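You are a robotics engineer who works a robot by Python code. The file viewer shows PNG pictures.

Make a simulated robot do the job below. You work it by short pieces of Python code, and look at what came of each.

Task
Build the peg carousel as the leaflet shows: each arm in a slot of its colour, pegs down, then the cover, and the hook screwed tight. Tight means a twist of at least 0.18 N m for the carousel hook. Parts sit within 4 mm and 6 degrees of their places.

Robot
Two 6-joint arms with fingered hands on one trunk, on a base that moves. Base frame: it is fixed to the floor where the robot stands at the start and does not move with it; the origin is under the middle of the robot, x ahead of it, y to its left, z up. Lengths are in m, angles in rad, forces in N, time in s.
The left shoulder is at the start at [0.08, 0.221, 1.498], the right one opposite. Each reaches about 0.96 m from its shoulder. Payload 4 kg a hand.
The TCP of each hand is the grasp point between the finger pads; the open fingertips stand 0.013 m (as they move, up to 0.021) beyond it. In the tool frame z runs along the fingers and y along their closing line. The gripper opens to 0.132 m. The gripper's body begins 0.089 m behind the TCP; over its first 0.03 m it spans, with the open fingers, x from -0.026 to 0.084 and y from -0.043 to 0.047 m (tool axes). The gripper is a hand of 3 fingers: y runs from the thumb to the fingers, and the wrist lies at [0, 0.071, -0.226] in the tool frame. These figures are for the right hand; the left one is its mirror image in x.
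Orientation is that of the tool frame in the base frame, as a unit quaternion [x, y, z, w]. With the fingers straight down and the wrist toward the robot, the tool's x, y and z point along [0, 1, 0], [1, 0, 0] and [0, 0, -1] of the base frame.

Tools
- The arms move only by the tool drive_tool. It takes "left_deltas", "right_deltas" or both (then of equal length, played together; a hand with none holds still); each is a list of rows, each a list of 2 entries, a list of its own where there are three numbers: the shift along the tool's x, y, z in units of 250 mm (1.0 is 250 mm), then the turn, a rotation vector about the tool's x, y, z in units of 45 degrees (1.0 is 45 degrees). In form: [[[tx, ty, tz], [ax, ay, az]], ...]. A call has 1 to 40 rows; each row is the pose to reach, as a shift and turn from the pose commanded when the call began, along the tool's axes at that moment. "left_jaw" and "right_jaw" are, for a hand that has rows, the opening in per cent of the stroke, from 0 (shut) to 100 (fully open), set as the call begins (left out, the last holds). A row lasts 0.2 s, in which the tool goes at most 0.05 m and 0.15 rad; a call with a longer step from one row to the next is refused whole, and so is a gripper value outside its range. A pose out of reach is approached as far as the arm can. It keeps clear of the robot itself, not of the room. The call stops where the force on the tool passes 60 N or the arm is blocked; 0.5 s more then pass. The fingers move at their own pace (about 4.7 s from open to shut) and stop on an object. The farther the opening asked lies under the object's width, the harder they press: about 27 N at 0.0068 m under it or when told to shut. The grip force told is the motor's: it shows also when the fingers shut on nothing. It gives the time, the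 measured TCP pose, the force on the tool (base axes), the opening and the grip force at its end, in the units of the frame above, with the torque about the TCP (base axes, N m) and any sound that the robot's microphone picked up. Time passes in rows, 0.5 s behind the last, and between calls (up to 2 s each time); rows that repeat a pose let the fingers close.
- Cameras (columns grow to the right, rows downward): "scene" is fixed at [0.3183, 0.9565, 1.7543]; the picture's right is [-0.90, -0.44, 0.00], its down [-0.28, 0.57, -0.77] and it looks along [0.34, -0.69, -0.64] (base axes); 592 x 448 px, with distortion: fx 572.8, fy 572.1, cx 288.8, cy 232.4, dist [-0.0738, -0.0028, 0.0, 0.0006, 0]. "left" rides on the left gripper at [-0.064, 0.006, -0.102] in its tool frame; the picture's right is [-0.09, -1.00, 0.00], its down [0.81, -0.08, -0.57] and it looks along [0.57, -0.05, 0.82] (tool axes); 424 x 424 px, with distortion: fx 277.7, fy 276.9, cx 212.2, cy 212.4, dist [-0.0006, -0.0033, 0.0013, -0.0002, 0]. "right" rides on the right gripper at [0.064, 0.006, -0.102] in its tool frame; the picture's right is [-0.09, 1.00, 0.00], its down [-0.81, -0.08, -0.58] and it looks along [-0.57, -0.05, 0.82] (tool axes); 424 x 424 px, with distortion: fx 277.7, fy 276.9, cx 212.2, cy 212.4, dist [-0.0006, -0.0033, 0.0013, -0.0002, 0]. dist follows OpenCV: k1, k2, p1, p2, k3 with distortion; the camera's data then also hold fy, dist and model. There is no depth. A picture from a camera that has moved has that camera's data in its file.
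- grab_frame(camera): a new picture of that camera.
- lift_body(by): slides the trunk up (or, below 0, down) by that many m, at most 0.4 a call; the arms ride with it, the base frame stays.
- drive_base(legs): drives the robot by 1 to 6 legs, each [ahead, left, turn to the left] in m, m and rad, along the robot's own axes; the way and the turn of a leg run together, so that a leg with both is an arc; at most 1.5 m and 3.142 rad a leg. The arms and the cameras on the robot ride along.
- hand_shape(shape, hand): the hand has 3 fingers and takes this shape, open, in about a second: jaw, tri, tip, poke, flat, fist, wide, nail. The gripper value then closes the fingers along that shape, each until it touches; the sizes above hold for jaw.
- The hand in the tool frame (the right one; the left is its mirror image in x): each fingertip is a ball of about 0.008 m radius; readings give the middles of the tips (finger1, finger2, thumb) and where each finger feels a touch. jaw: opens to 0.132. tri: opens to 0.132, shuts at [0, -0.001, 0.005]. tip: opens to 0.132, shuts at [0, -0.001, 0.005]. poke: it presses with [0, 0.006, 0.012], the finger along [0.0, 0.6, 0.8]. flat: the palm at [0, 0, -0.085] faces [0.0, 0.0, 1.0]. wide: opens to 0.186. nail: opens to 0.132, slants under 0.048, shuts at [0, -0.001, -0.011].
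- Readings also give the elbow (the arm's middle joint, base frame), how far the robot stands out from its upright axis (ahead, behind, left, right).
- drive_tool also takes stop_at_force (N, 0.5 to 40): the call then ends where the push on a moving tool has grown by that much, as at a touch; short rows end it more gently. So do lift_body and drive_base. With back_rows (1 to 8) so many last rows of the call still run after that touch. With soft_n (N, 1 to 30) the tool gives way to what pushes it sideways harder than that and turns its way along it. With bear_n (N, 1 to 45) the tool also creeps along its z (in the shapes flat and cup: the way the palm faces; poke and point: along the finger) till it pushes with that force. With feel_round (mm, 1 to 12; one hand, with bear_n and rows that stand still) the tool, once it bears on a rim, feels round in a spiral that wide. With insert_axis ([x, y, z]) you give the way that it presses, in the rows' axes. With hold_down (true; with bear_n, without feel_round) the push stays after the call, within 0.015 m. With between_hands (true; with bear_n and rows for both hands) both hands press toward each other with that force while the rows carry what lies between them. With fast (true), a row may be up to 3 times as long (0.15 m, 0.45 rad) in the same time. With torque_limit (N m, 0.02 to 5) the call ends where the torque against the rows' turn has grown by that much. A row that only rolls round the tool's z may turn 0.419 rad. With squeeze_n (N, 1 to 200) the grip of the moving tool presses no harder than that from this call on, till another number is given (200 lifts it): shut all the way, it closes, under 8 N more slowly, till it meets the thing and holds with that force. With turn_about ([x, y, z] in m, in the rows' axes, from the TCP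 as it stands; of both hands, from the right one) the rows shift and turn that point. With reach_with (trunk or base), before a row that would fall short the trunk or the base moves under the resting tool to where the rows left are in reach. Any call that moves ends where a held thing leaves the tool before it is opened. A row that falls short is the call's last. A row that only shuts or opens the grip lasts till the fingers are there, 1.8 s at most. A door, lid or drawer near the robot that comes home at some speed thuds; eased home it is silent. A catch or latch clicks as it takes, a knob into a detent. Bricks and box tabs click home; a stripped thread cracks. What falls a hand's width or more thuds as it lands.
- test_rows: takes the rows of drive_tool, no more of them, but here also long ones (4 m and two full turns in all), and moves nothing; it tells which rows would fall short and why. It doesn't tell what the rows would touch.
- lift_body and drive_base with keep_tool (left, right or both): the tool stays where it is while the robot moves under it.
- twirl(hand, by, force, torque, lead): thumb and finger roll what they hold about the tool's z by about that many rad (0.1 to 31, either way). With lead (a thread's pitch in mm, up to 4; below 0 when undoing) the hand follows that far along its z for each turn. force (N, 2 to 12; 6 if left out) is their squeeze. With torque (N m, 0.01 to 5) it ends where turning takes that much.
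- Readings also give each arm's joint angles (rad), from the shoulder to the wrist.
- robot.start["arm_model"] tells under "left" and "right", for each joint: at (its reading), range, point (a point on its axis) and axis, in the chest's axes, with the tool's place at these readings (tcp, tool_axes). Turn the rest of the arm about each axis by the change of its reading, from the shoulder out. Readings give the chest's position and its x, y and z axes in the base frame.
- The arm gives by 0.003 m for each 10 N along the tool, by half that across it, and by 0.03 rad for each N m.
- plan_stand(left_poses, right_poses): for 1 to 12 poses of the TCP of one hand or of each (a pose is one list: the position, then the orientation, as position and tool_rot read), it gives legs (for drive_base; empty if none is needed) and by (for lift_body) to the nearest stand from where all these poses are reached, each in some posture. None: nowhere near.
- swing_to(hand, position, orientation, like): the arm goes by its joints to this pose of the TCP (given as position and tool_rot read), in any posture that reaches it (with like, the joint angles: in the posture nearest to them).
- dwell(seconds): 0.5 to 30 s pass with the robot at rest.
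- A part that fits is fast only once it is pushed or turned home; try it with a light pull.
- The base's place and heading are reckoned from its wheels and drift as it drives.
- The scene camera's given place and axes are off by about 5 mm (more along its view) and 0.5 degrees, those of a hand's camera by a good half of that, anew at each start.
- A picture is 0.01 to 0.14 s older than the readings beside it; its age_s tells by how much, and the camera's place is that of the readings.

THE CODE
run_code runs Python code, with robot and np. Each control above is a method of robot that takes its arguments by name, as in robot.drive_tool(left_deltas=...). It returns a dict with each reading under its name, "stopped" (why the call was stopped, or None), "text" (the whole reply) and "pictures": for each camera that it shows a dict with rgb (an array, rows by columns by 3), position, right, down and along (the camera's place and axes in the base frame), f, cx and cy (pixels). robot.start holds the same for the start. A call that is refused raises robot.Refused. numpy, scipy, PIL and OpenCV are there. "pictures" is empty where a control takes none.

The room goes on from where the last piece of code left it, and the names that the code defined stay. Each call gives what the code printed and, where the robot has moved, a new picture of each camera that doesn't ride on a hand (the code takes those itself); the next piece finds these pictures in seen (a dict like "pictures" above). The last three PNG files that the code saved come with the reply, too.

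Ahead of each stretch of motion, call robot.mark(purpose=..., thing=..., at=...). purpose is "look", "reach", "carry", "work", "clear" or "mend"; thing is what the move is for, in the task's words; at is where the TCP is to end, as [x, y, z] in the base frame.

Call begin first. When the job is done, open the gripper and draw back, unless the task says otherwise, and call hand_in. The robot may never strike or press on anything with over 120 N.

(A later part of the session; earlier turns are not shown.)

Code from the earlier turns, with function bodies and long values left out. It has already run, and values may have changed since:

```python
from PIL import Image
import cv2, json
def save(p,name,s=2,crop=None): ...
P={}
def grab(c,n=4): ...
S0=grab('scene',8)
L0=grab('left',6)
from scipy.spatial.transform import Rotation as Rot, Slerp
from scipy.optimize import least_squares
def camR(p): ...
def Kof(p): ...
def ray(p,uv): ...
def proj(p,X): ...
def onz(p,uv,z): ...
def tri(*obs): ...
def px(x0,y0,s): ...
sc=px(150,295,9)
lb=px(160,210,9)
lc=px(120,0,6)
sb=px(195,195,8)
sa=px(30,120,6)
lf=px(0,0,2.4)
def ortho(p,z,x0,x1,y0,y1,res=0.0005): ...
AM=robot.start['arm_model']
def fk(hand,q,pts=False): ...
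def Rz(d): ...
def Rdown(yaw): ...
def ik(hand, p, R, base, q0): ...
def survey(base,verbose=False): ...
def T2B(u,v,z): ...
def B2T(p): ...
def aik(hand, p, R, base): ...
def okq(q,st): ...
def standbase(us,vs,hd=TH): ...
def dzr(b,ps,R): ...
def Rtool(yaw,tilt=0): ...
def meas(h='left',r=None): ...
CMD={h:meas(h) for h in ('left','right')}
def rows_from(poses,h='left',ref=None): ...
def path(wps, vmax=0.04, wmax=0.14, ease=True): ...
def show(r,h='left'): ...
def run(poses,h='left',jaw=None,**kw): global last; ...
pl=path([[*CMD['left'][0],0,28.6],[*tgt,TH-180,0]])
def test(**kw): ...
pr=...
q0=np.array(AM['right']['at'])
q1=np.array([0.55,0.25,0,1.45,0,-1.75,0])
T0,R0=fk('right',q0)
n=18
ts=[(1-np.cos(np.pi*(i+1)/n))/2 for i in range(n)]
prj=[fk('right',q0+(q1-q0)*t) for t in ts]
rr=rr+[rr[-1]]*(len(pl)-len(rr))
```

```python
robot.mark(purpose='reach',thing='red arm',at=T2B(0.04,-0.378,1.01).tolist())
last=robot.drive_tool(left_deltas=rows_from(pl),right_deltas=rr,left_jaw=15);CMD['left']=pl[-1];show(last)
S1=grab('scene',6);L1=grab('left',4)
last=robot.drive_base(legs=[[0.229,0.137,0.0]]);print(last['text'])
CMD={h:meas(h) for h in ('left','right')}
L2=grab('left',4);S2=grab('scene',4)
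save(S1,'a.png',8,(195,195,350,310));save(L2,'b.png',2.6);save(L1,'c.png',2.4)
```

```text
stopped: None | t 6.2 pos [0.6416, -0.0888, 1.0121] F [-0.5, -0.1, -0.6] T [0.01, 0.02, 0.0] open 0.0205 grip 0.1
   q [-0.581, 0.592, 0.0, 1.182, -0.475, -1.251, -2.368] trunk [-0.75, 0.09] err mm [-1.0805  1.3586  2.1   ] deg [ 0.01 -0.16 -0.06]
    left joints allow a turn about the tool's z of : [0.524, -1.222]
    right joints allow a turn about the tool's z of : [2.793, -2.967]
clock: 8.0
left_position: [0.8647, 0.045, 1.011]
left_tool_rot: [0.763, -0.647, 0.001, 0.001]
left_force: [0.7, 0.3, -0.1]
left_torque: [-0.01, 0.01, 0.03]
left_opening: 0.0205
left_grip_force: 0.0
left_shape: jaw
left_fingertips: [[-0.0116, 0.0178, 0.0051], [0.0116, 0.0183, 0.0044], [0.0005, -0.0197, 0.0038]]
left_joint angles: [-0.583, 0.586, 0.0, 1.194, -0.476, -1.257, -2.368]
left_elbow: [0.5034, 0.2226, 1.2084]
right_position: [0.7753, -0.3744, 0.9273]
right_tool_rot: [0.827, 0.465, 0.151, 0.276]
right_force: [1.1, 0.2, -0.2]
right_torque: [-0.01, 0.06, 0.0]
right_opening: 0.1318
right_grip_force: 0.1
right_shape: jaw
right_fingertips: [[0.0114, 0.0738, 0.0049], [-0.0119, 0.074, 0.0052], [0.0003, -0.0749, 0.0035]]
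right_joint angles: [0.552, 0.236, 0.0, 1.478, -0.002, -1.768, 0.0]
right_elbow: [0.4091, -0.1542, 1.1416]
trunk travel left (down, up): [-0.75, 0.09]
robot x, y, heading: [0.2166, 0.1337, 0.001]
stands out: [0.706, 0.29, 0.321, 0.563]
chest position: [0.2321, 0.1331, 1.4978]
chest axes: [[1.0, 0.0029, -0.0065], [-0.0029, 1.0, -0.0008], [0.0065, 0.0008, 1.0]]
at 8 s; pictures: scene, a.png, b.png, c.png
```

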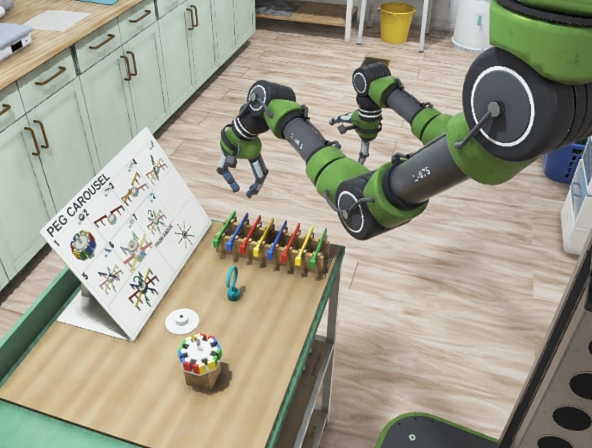

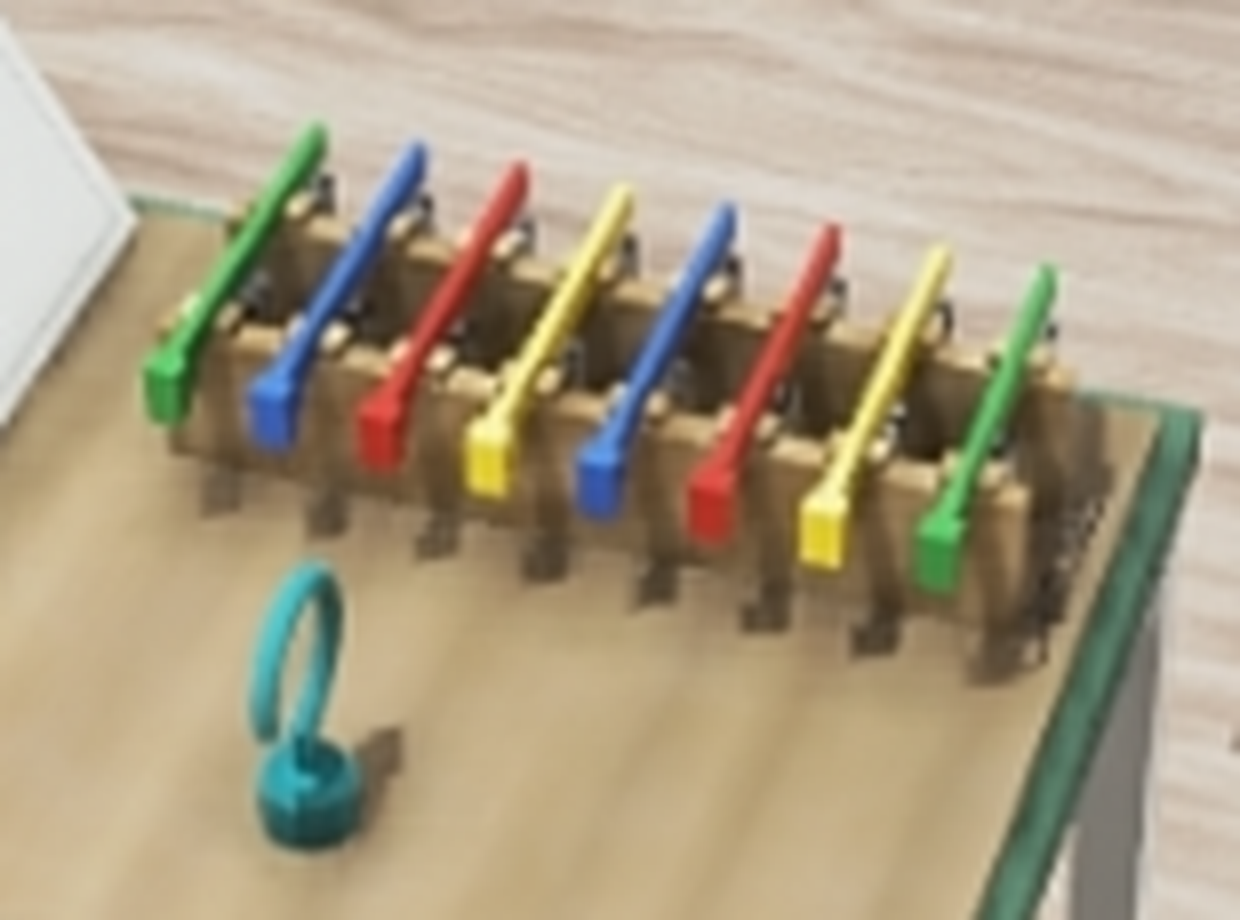

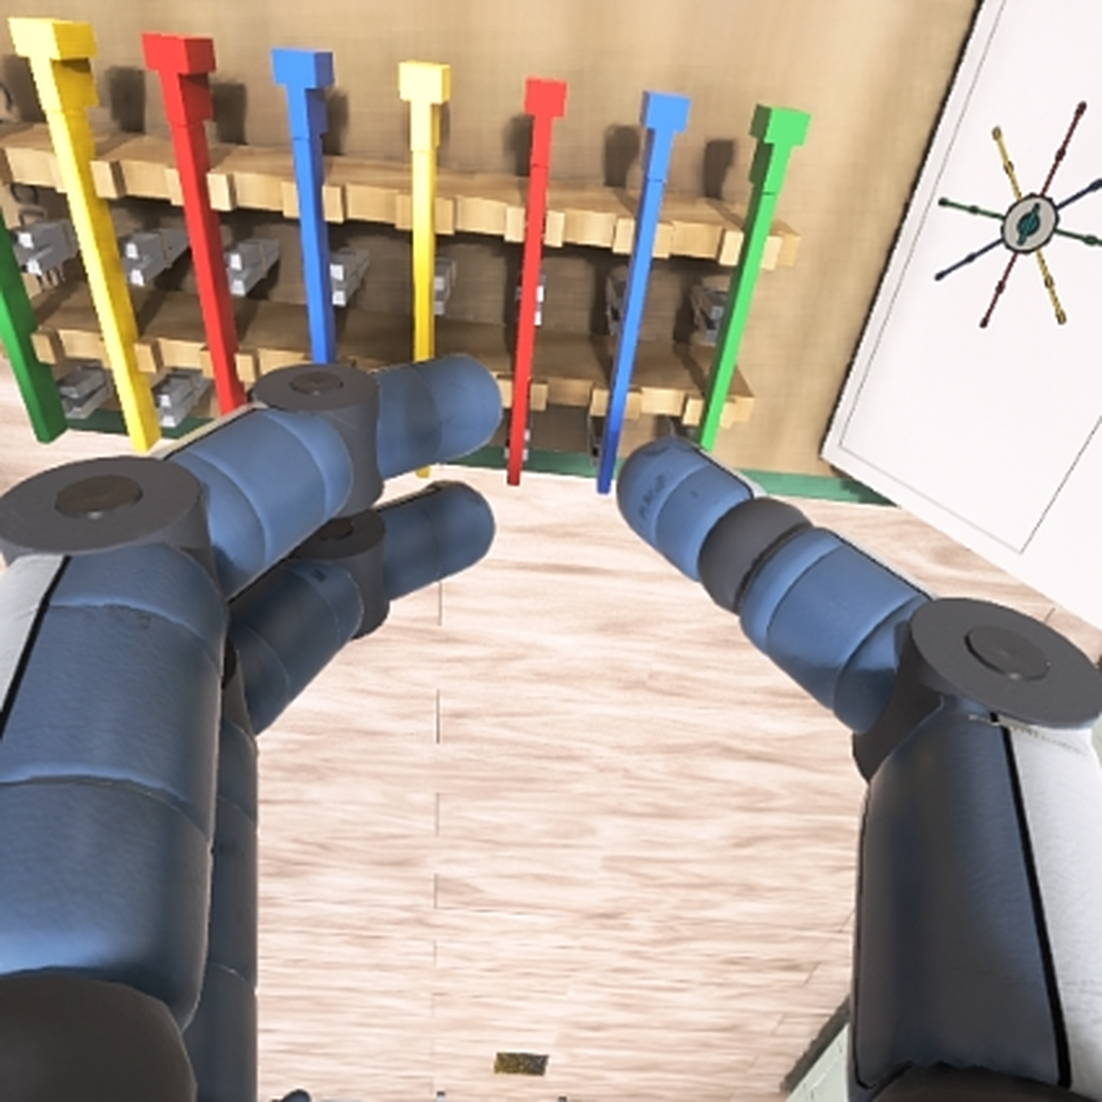

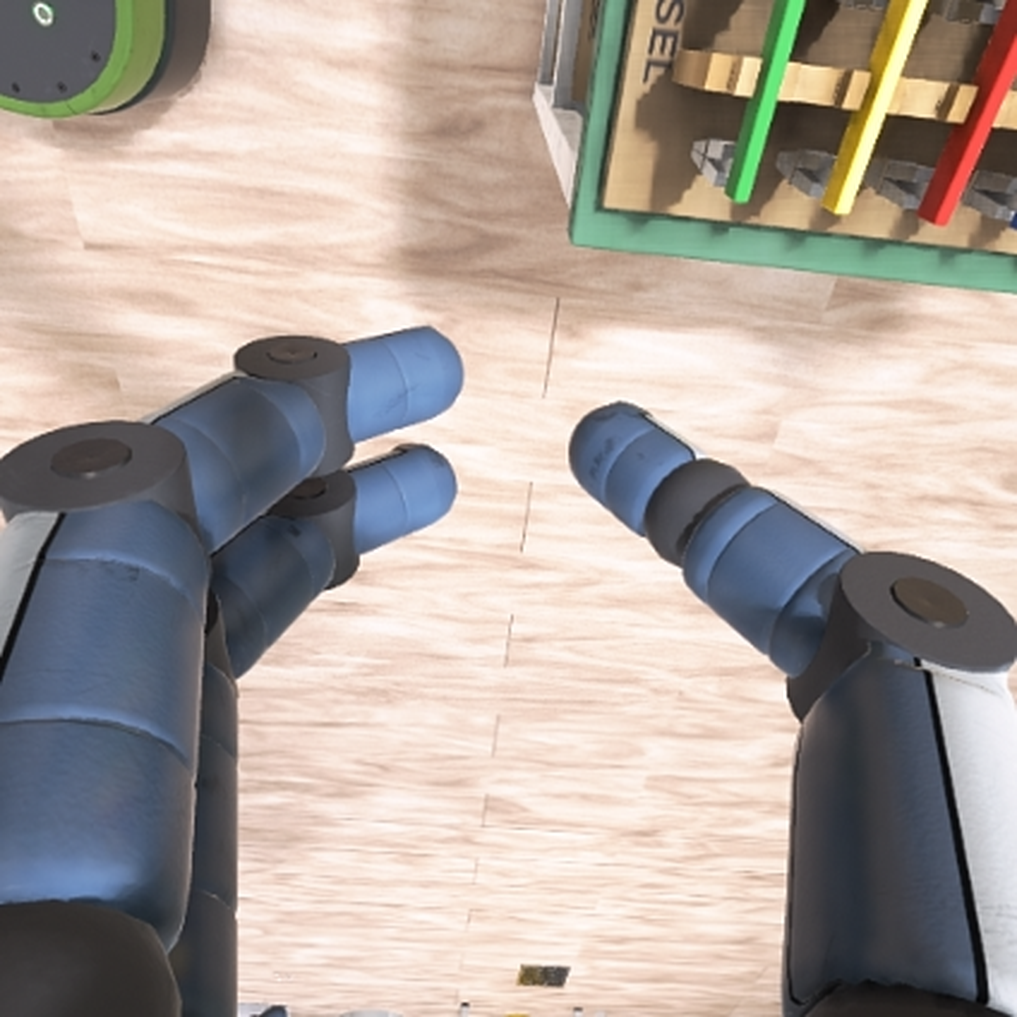

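```python
robot.mark(purpose='reach',thing='red arm',at=[0.865,0.045,0.961])
last=robot.lift_body(by=-0.05);CMD={h:meas(h) for h in ('left','right')};show(last)
L3=grab('left',4);S3=grab('scene',4)
print(L2['position'],L3['position'],L3['right'],L3['down'],L3['along'])
p,R=meas();CAMT=R.T@(L3['position']-p);CAMR=R.T@camR(L3);print(CAMT,CAMR)
save(L3,'a.png',2.6);save(L3,'b.png',7,(130,0,310,150));save(L2,'c.png',7,(140,10,330,200))
```

```text
stopped: None | t 9.3 pos [0.8643, 0.0435, 0.9618] F [-0.5, -0.1, -0.3] T [0.04, -0.02, 0.01] open 0.0205 grip 0.2
   q [-0.581, 0.592, 0.0, 1.18, -0.475, -1.25, -2.368] trunk [-0.7, 0.14] err mm [0. 0. 0.] deg [0. 0. 0.]
[0.847  0.1079 1.1124] [0.8465 0.1064 1.064 ] [0.9672 0.2541 0.0013] [ 0.2069 -0.7903  0.5767] [ 0.1476 -0.5576 -0.817 ]
[-0.0647  0.0073 -0.1024] [[-0.0926  0.8151  0.5718]
 [-0.9957 -0.0748 -0.0547]
 [-0.0018 -0.5745  0.8185]]
at 9 s; pictures: scene, a.png, b.png, c.png
```

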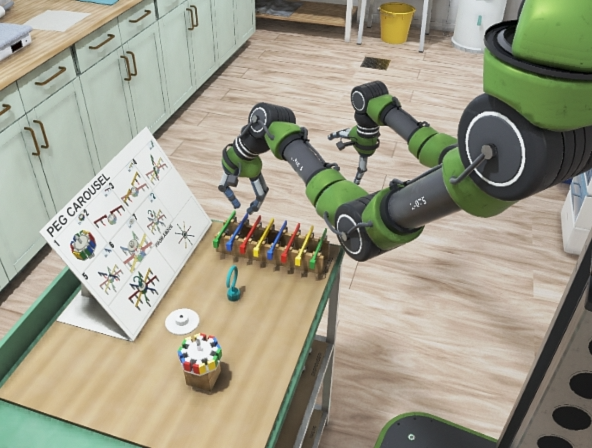

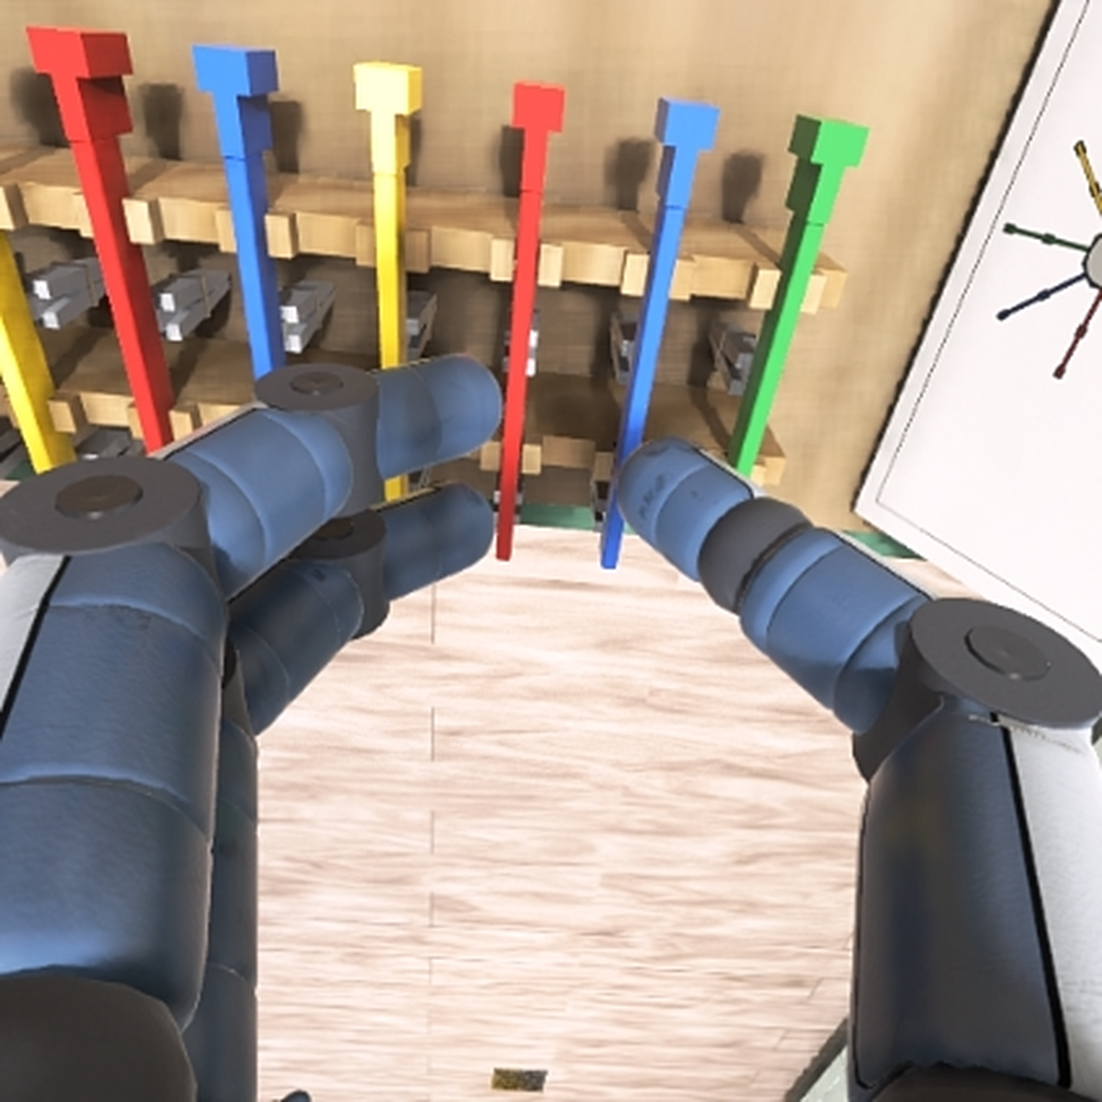

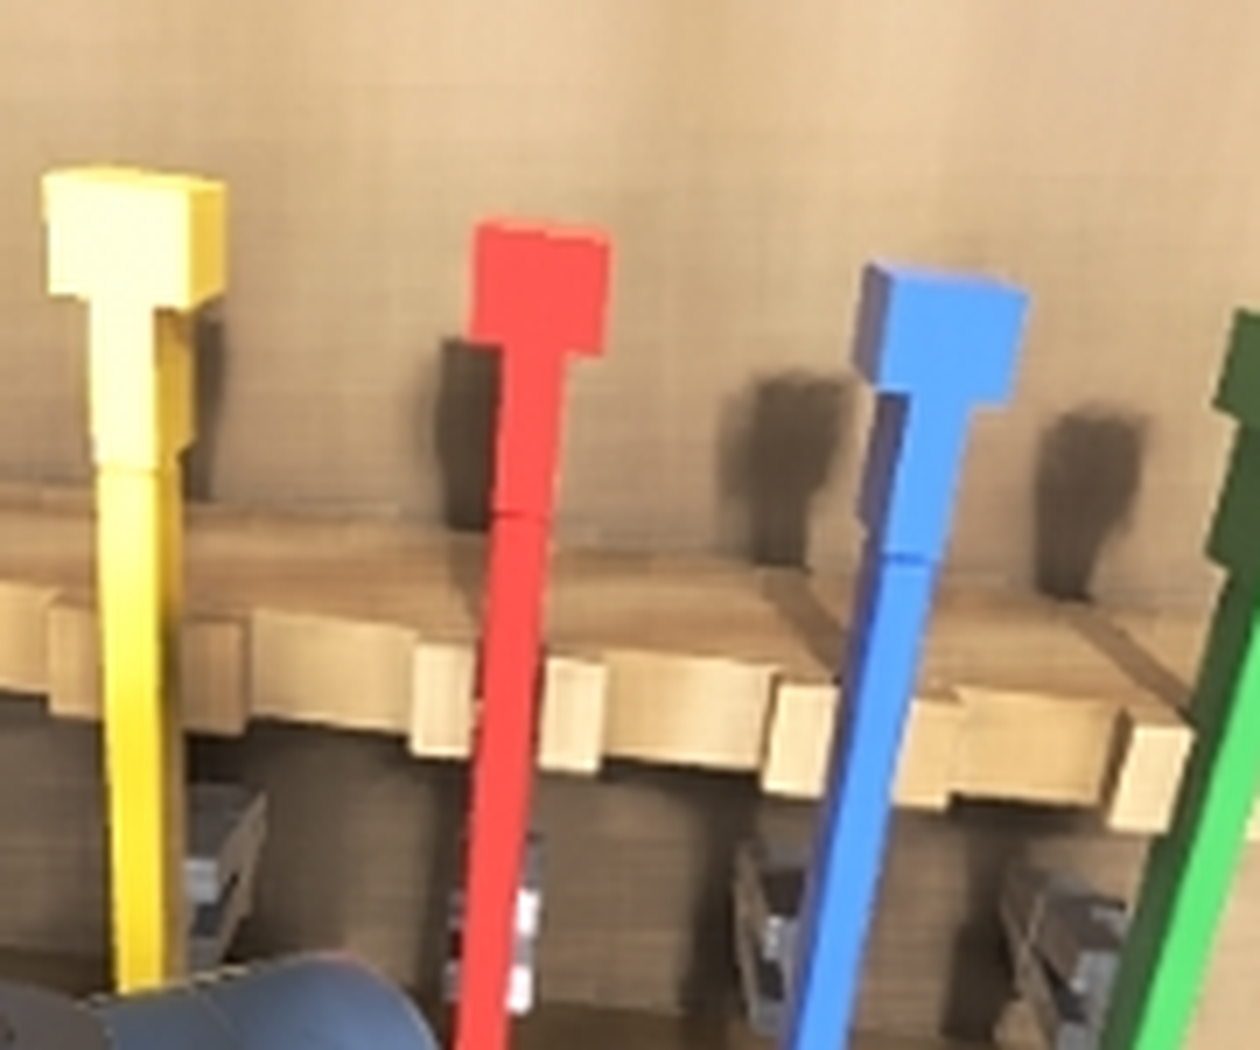

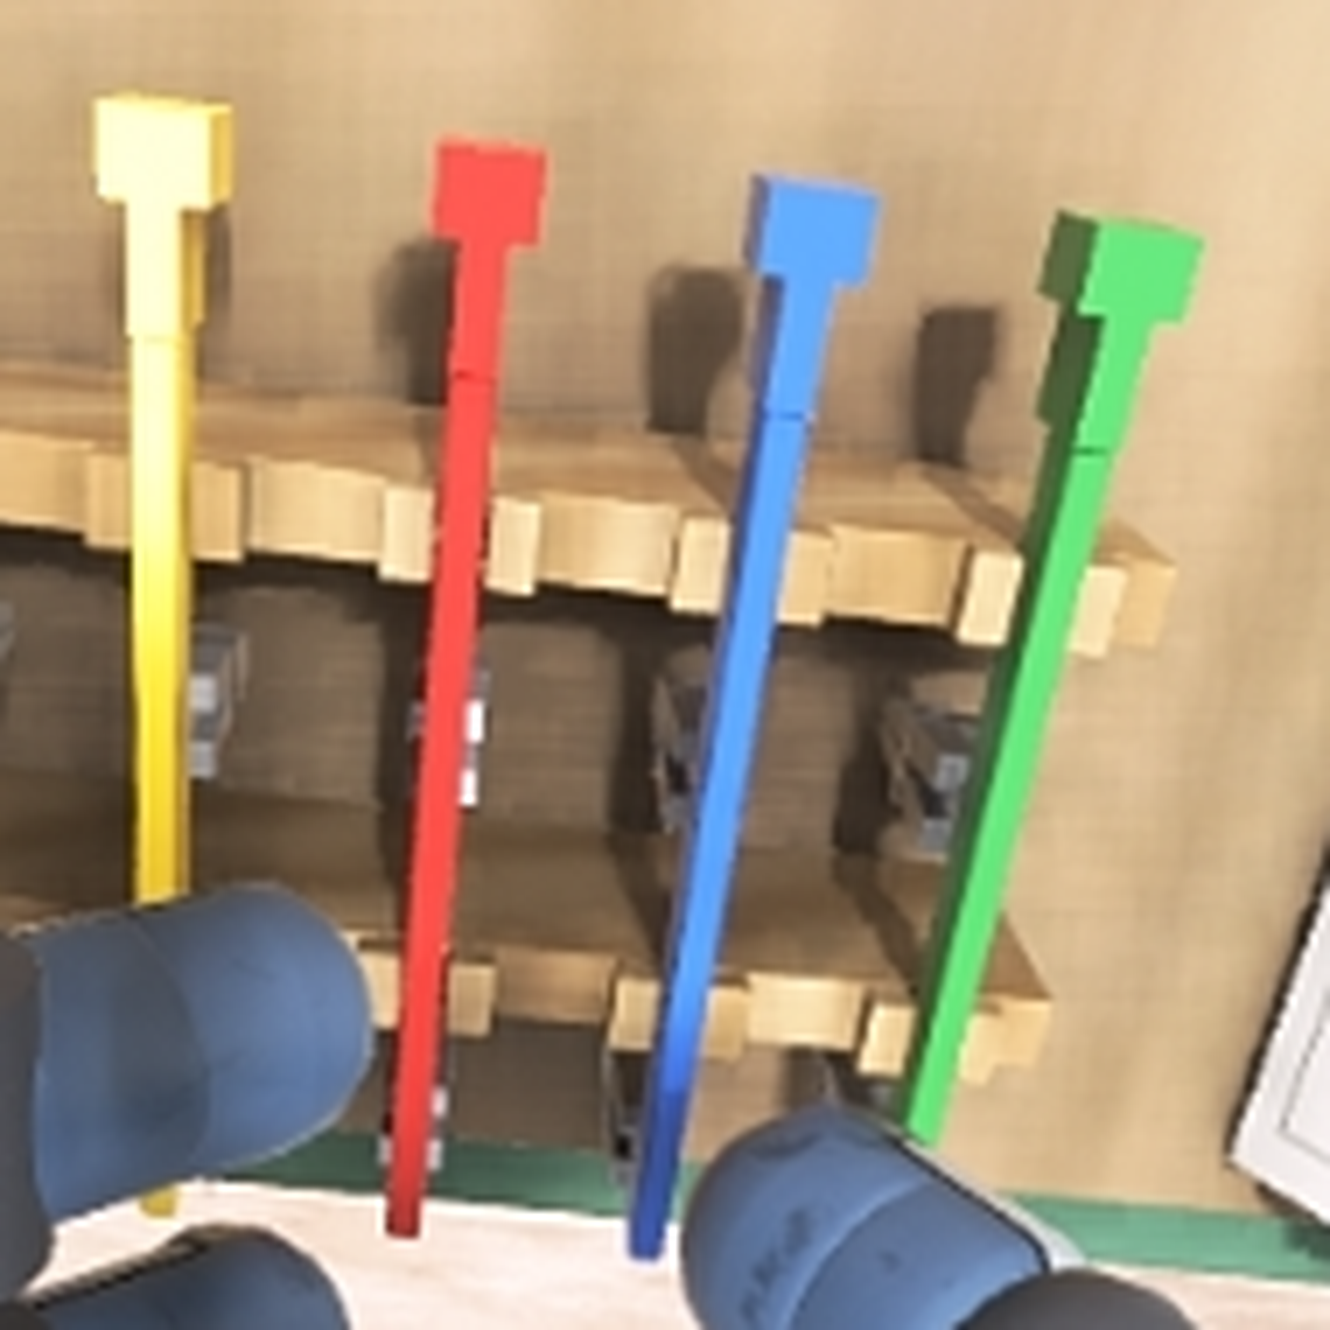

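```python
r=robot.grab_frame(camera='left');print(r['text'][:600]);print(r.keys())
l3=px(130,0,7);l2=px(140,10,7);lg=px(0,0,2.6)
for nm,a,b,s in [('red5 head c',l2(490,194),l3(541,288),sb(383,411)),('yel4',l2(153,153),l3(118,242),sb(490,432)),('blue6',l2(816,233),l3(950,340),sb(274,390)),('green7',l2(1141,273),lg(840,143),sb(168,367)),('blue3',lg(295,67),lg(221,70),sb(600,456)),('red2',lg(166,52),lg(56,52),sb(711,480))]:
    print(nm,tri((L2,a),(L3,b)),tri((L2,a),(L3,b),(S1,s)))
print('red tip',tri((L2,l2(402,1238)),(L3,lg(503,560))),tri((L2,l2(402,1238)),(L3,lg(503,560)),(S1,sb(520,163))))
print('yel1 tip',tri((L2,lg(138,453)),(L1,lf(835,214))),tri((L2,lg(138,453)),(S1,sb(940,247))))
print('mat corner',tri((L1,lf(602,208)),(P['right'],lf(527,77))))
for z in (0.86,):
    print('red head',[B2T(onz(L3,l3(*c),z)) for c in [(477,221),(612,231),(603,357),(469,343),(498,512),(551,516)]],B2T(onz(L3,lg(503,560),z)))
    print('blue head',[B2T(onz(L3,l3(*c),z)) for c in [(892,273),(1028,287),(1006,405),(872,390)]])
    print('posts',[B2T(onz(L3,l3(*c),z-0.006)) for c in [(415,645),(412,755),(603,660),(598,772)]],[B2T(onz(L3,lg(*c),z-0.006)) for c in [(541,445),(540,472)]])
print('post z',tri((L2,l2(1128,570)),(L3,lg(826,275))),tri((L2,lg(205,172)),(L3,lg(122,199))))
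# finger joints in tool frame
TC=dict(L3);TC['position']=np.array([-0.064,0.006,-0.102]);TC['right'],TC['down'],TC['along']=CAMR.T
def onx(uv,x): o,d=ray(TC,uv);return o+d*(x-o[0])/d[0]
print('f1 dip',onx(lg(315,384),-0.0205),'f2 dip',onx(lg(330,528),0.003),'f1 pip',onx(lg(98,497),-0.023),'th',onx(lg(1008,650),-0.011),'th dip',onx(lg(760,545),0))
print(proj(TC,np.array(last['left_fingertips']))*2.6+1.3)
```

```text
taken
dict_keys(['stopped', 'text', 'taken', 'pictures'])
red5 head c (array([0.8468, 0.1004, 0.9656]), [0.0003, 0.0003]) (array([0.8501, 0.0977, 0.8774]), [0.0034, 0.0044, 0.0077])
yel4 (array([0.817 , 0.0922, 0.9024]), [0.0004, 0.0004]) (array([0.8167, 0.093 , 0.8805]), [0.0036, 0.0047, 0.0083])
blue6 (array([0.8822, 0.1004, 0.8667]), [0.0005, 0.0005]) (array([0.8845, 0.1023, 0.874 ]), [0.0035, 0.0042, 0.0077])
green7 (array([0.9178, 0.1061, 0.8668]), [0.0003, 0.0003]) (array([0.9195, 0.1072, 0.8718]), [0.0032, 0.0036, 0.0068])
blue3 (array([0.7846, 0.0869, 0.8939]), [0.0004, 0.0004]) (array([0.7839, 0.0884, 0.8818]), [0.0035, 0.0046, 0.0082])
red2 (array([0.7519, 0.0815, 0.8908]), [0.0005, 0.0005]) (array([0.7513, 0.0835, 0.8827]), [0.0036, 0.0047, 0.0082])
red tip (array([ 0.8654, -0.0242,  0.8818]), [0.0004, 0.0004]) (array([ 0.8672, -0.0172,  0.8868]), [0.0041, 0.0041, 0.0081])
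yel1 tip (array([ 0.7352, -0.0431,  0.8857]), [0.0005, 0.0005]) (array([ 0.7382, -0.0371,  0.8849]), [0.0054, 0.0054])
mat corner (array([ 0.6828, -0.0804,  0.7646]), [0.0021, 0.0021])
red head [array([ 0.017 , -0.3224,  0.86  ]), array([ 0.0289, -0.322 ,  0.86  ]), array([ 0.029 , -0.3317,  0.86  ]), array([ 0.0168, -0.3318,  0.86  ]), array([ 0.0204, -0.3454,  0.86  ]), array([ 0.0255, -0.3453,  0.86  ])] [ 0.0218 -0.4625  0.86  ]
blue head [array([ 0.054 , -0.3228,  0.86  ]), array([ 0.0664, -0.3227,  0.86  ]), array([ 0.0664, -0.332 ,  0.86  ]), array([ 0.0539, -0.332 ,  0.86  ])]
posts [array([ 0.0128, -0.3593,  0.854 ]), array([ 0.013 , -0.3701,  0.854 ]), array([ 0.0319, -0.3589,  0.854 ]), array([ 0.0325, -0.37  ,  0.854 ])] [array([ 0.0313, -0.42  ,  0.854 ]), array([ 0.0318, -0.4299,  0.854 ])]
post z (array([0.9314, 0.0767, 0.8608]), [0.0005, 0.0005]) (array([0.756 , 0.0527, 0.8772]), [0.0004, 0.0004])
f1 dip [-0.0205  0.0369 -0.0008] f2 dip [ 0.003   0.036  -0.0036] f1 pip [-0.023   0.048  -0.0393] th [-0.011  -0.053  -0.0389] th dip [ 0.     -0.0345 -0.0034]
[[449.4066 432.4344]
 [444.7565 551.2337]
 [665.3013 517.3722]]
at 9 s; pictures: none, as the robot has not moved
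```

```python
def overlay(p,pts,name,s,crop,lines=()):
    a=np.array(Image.fromarray(p['rgb']).crop(crop).resize((int((crop[2]-crop[0])*s),int((crop[3]-crop[1])*s)),Image.BICUBIC))
    f=lambda X:((proj(p,X)+0.5-np.array(crop[:2]))*s-0.5)
    if len(pts):
        for q in f(np.array(pts)): cv2.circle(a,tuple(int(round(x)) for x in q),3,(255,0,255),-1)
    for L in lines: cv2.polylines(a,[np.round(f(np.array(L))*16).astype(np.int32)],False,(0,255,255) if len(L)>12 else (255,0,255),1,cv2.LINE_AA,4)
    Image.fromarray(a).save(name)
p,R=meas()
tips=[p+R@np.array(t) for t in last['left_fingertips']]
overlay(S3,tips+[L3['position']],'a.png',12,(205,135,295,225))
save(ortho(L3,0.879,0.72,0.95,-0.06,0.13,0.0002),'b.png',1)
save(ortho(L2,0.879,0.68,0.95,-0.06,0.13,0.00025),'c.png',1)
```

```text
at 9 s; pictures: a.png, b.png, c.png
```

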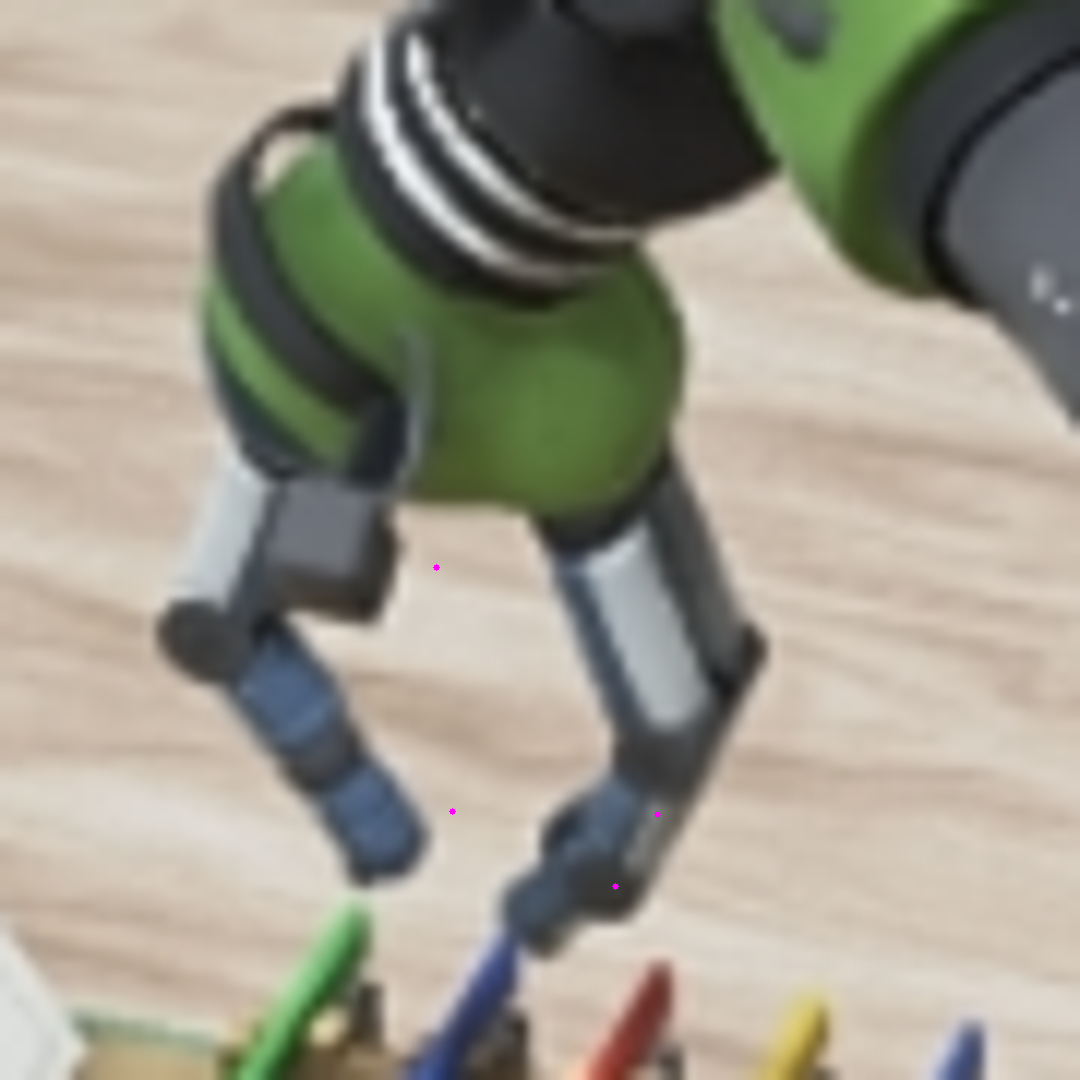

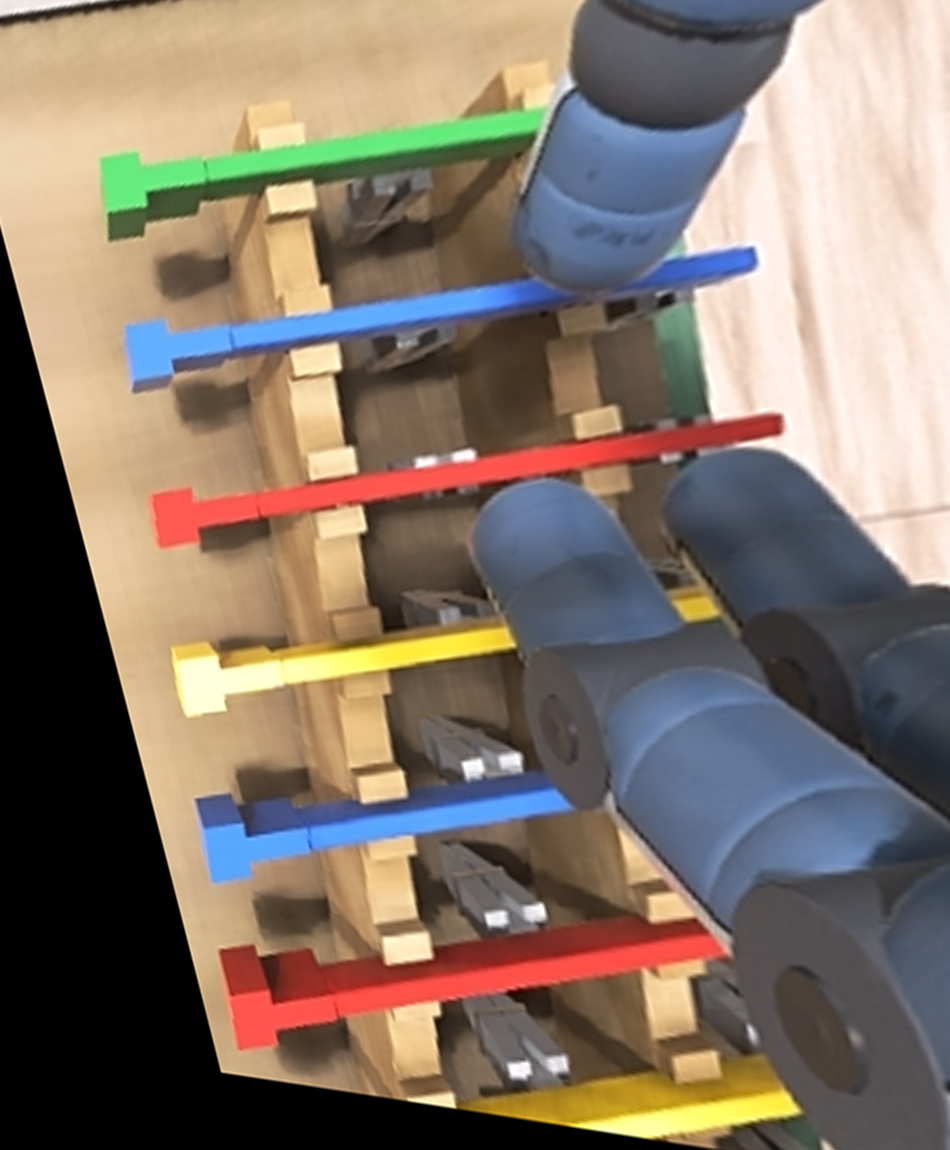

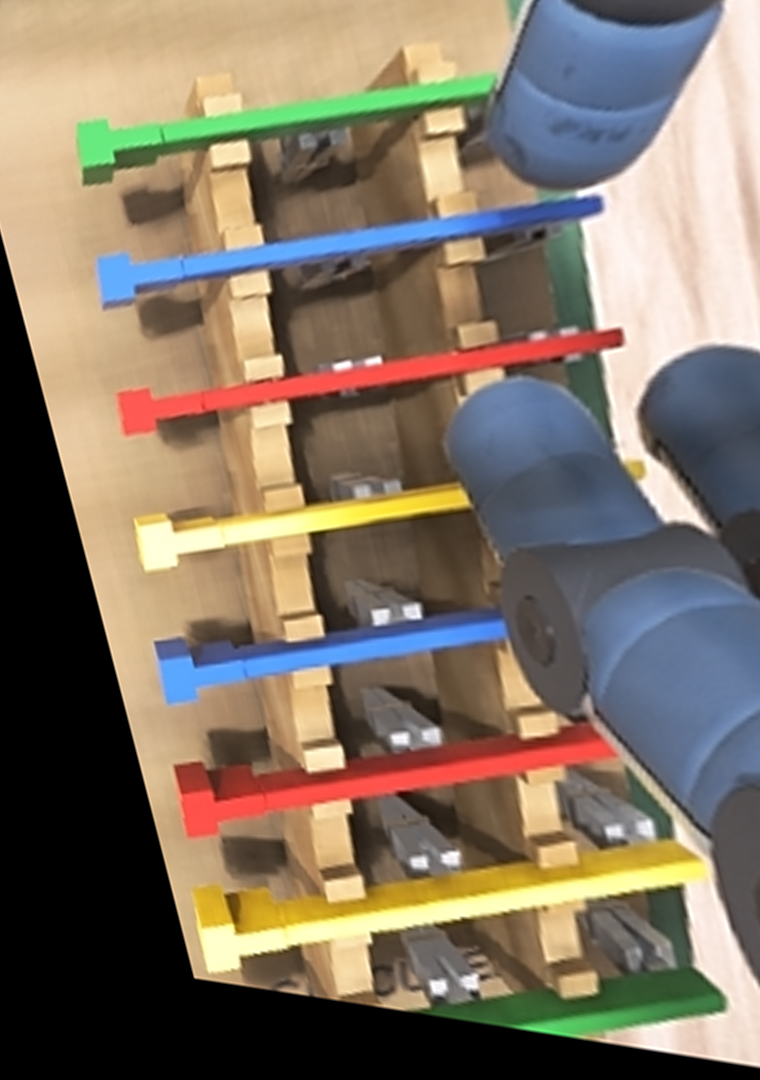

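```python
from scipy.ndimage import map_coordinates, gaussian_filter1d
def samp(img,uv): return np.stack([map_coordinates(img[...,c].astype(float),[uv[...,1],uv[...,0]],order=1,mode='nearest') for c in range(3)],-1)
def edge1(img,p0,n,w=4):
    t=np.arange(-w,w+1e-6,0.1);v=samp(img,p0+t[:,None]*n)
    g=np.linalg.norm(gaussian_filter1d(v,5,axis=0,order=1),axis=1)*10;i=np.argmax(g)
    return p0+t[i]*n,g[i],abs(t[i])<w-0.3
def arc(img,c,r,a0,a1,w=4):
    out=[]
    for a in np.radians(np.linspace(a0,a1,14)):
        n=np.array([np.cos(a),np.sin(a)]);q,g,ok=edge1(img,np.array(c)+r*n,n,w)
        if ok: out.append(q)
    return np.array(out)
ft0=np.array(robot.start['left_fingertips']);ft1=np.array(last['left_fingertips'])
tipobs=[(ft1[0],arc(L1['rgb'],lf(416,373),20,-75,60),0),(ft1[1],arc(L1['rgb'],lf(416,486),17,-70,55),0),(ft1[2],arc(L1['rgb'],lf(617,451),20,150,265),1),
 (ft0[0],arc(L0['rgb'],lf(75,345),21,-80,-30),0),(ft0[1],arc(L0['rgb'],lf(112,464),18.5,-80,30),0),(ft0[2],arc(L0['rgb'],lf(918,482),22,170,275),1)]
CAM0=np.array([-0.064,0.006,-0.102])
def tipres(x,obs):
    c=dict(TC);c['position']=CAM0+x[:3];c['right'],c['down'],c['along']=(Rot.from_rotvec(x[3:6]).as_matrix()@CAMR).T
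    o=[]
    for t,pts,k in obs:
        for q in pts:
            a,d=ray(c,q);o.append(np.linalg.norm(np.cross(t-a,d))-x[6+k])
    return np.array(o)
s=least_squares(lambda x:np.r_[tipres(x,tipobs)/0.0008,x[:3]/0.003,x[3:6]/0.005,(x[6:]-0.008)/0.001],[0,0,0,0,0,0,0.008,0.008],x_scale=0.001)
print(s.x*1000,tipres(s.x,tipobs).std()*1000)
def dots(img,pts,s,crop):
    a=np.array(Image.fromarray(img).crop(crop).resize((int((crop[2]-crop[0])*s),int((crop[3]-crop[1])*s)),Image.BICUBIC))
    for q in pts: cv2.circle(a,tuple(int(round(x)) for x in (q+0.5-np.array(crop[:2]))*s-0.5),2,(255,0,255),-1)
    return a
save(np.vstack([dots(L1['rgb'],np.vstack([o[1] for o in tipobs[:3]]),3,(0,110,424,250)),dots(L0['rgb'],np.vstack([o[1] for o in tipobs[3:]]),3,(0,110,424,250))]),'a.png',1)
CAL=s.x[:6].copy()
TC['position']=CAM0+CAL[:3];TC['right'],TC['down'],TC['along']=(Rot.from_rotvec(CAL[3:6]).as_matrix()@CAMR).T
for c in (0.012,0.0135): print('f1 dip',onx(lg(315,384),-c-0.009),'f2 dip',onx(lg(330,528),c-0.009))
print('f1 pip',onx(lg(98,497),-0.025),'th',onx(lg(1008,650),-0.011),'th dip',onx(lg(760,545),0))
```

```text
[ 5.873  -0.2213  1.8559 -5.3044  0.9387 -2.4299  8.2927  9.339 ] 0.3704514021788157
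f1 dip [-0.021   0.0324 -0.0142] f2 dip [ 0.003   0.0334 -0.0108]
f1 dip [-0.0225  0.0313 -0.0177] f2 dip [ 0.0045  0.0341 -0.0086]
f1 pip [-0.025   0.0397 -0.0499] th [-0.011  -0.0466 -0.0437] th dip [ 0.     -0.0307 -0.0105]
at 9 s; pictures: a.png
```

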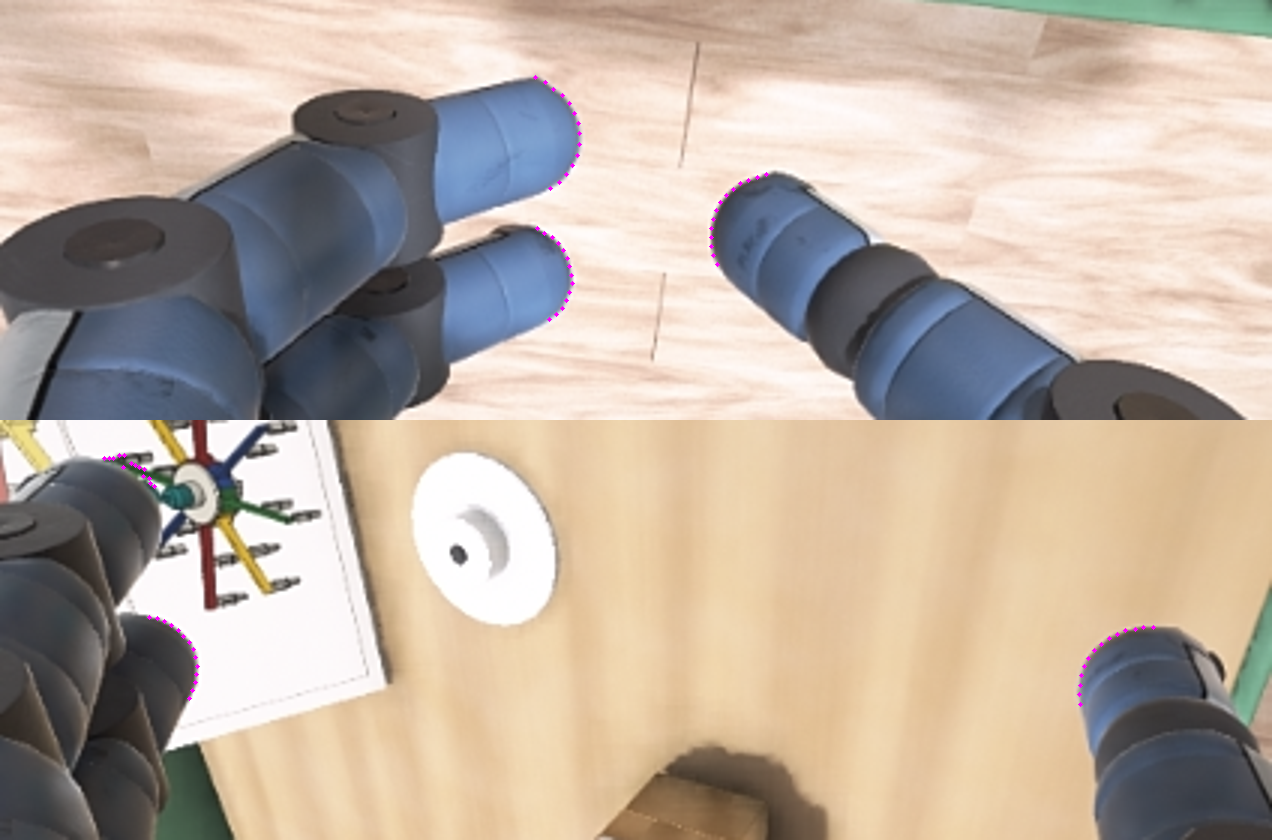

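```python
tipobs2=[tipobs[i] for i in (0,1,2,4,5)]
s=least_squares(lambda x:np.r_[tipres(x,tipobs2)/0.0008,x[:3]/0.003,x[3:6]/0.005,(x[6:]-0.008)/0.001],[0,0,0,0,0,0,0.008,0.008],x_scale=0.001)
print(s.x*1000,tipres(s.x,tipobs2).std()*1000);CAL=s.x[:6].copy()
def toolof(p):
    R=camR(p)@CAMR.T;return p['position']-R@CAM0,R
def camat(p,t,R,cal=None):
    cal=CAL if cal is None else cal
    c=dict(p);c['position']=t+R@(CAM0+cal[:3]);c['right'],c['down'],c['along']=(R@Rot.from_rotvec(cal[3:6]).as_matrix()@CAMR).T;return c
def fix(p,cal=None): return camat(p,*toolof(p),cal)
for q in (L0,L1,L2,L3): print(toolof(q)[0])
print([robot.grab_frame(camera='left')['pictures']['left']['position'] for _ in range(3)])
F2,F3=fix(L2),fix(L3)
for nm,a,b in [('green7',l2(1141,273),lg(840,143)),('blue3',lg(295,67),lg(221,70)),('red2',lg(166,52),lg(56,52)),('red tip',l2(402,1238),lg(503,560)),('blue tip',l2(644,1259),lg(608,569))]: print(nm,tri((F2,a),(F3,b)))
z=0.878
for F,l,cs,tp in ((F3,l3,[(477,221),(612,231),(603,357),(469,343)],lg(503,560)),(F2,l2,[(440,140),(547,149),(540,248),(433,238)],l2(402,1238))):
    C=np.array([onz(F,l(*c),z) for c in cs]);t=onz(F,tp,z);d=C.mean(0)-t
    print(C.mean(0),B2T(C.mean(0)),B2T(t),np.degrees(np.arctan2(d[1],d[0]))-90,np.linalg.norm(C[0]-C[1]),np.linalg.norm(C[1]-C[2]))
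print('spacing',np.linalg.norm(onz(F3,lg(840,143),z)-onz(F3,lg(56,52),z))/5,np.linalg.norm(onz(F2,l2(1141,273),z)-onz(F2,lg(166,52),z))/5,np.linalg.norm(onz(S1,sb(168,367),z)-onz(S1,sb(711,480),z))/5)
d=onz(F3,lg(840,143),z)-onz(F3,lg(56,52),z);print('row dir',np.degrees(np.arctan2(d[1],d[0])))
print('posts',[B2T(onz(F3,l3(*c),z-0.005)) for c in [(415,645),(412,755),(603,660),(598,772)]],[B2T(onz(F3,lg(*c),z-0.005)) for c in [(541,445),(540,472)]])
F0=fix(L0)
print('stud base',tri((S0,sc(447,492)),(F0,lb(392,755))),'cover hole',tri((S0,sc(282,191)),(F0,lc(197,930))),tri((S0,sa(622,1325)),(F0,lf(310,476))))
save(L3,'a.png',8,(0,0,150,150))
```

```text
[ 5.8855 -0.4508  2.3271 -3.7513  2.2552 -0.6038  8.5217  9.1963] 0.2925778571976161
[0.727  0.2216 0.9856]
[ 0.6402 -0.0889  1.0113]
[0.8629 0.0453 1.0106]
[0.8629 0.044  0.9622]
[array([0.8465, 0.1064, 1.064 ]), array([0.8465, 0.1064, 1.064 ]), array([0.8465, 0.1064, 1.064 ])]
green7 (array([0.9177, 0.0997, 0.8666]), [0.0002, 0.0002])
blue3 (array([0.7846, 0.0802, 0.8893]), [0.0004, 0.0004])
red2 (array([0.7518, 0.0749, 0.8872]), [0.0004, 0.0004])
red tip (array([ 0.8662, -0.0311,  0.879 ]), [0.0003, 0.0003])
blue tip (array([ 0.8989, -0.0255,  0.8795]), [0.0004, 0.0004])
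[0.8473 0.089  0.878 ] [ 0.0229 -0.3321  0.878 ] [ 0.0219 -0.4543  0.878 ] 8.840133091969307 0.01072334063139042 0.00876180986988233
[0.8479 0.0896 0.878 ] [ 0.0236 -0.3316  0.878 ] [ 0.0224 -0.4542  0.878 ] 8.750669486982119 0.010718321250655066 0.008586706135906097
spacing 0.03376574000659021 0.0337377242929357 0.03353967752278772
row dir 9.004781569070897
posts [array([ 0.0138, -0.3611,  0.873 ]), array([ 0.014 , -0.3709,  0.873 ]), array([ 0.031 , -0.3608,  0.873 ]), array([ 0.0315, -0.3707,  0.873 ])] [array([ 0.0305, -0.4157,  0.873 ]), array([ 0.031 , -0.4246,  0.873 ])]
stud base (array([0.7701, 0.4147, 0.8948]), [0.0019, 0.0019]) cover hole (array([0.8944, 0.3096, 0.8224]), [0.0015, 0.0015]) (array([0.9543, 0.4036, 0.809 ]), [0.0014, 0.0014])
at 9 s; pictures: a.png
```

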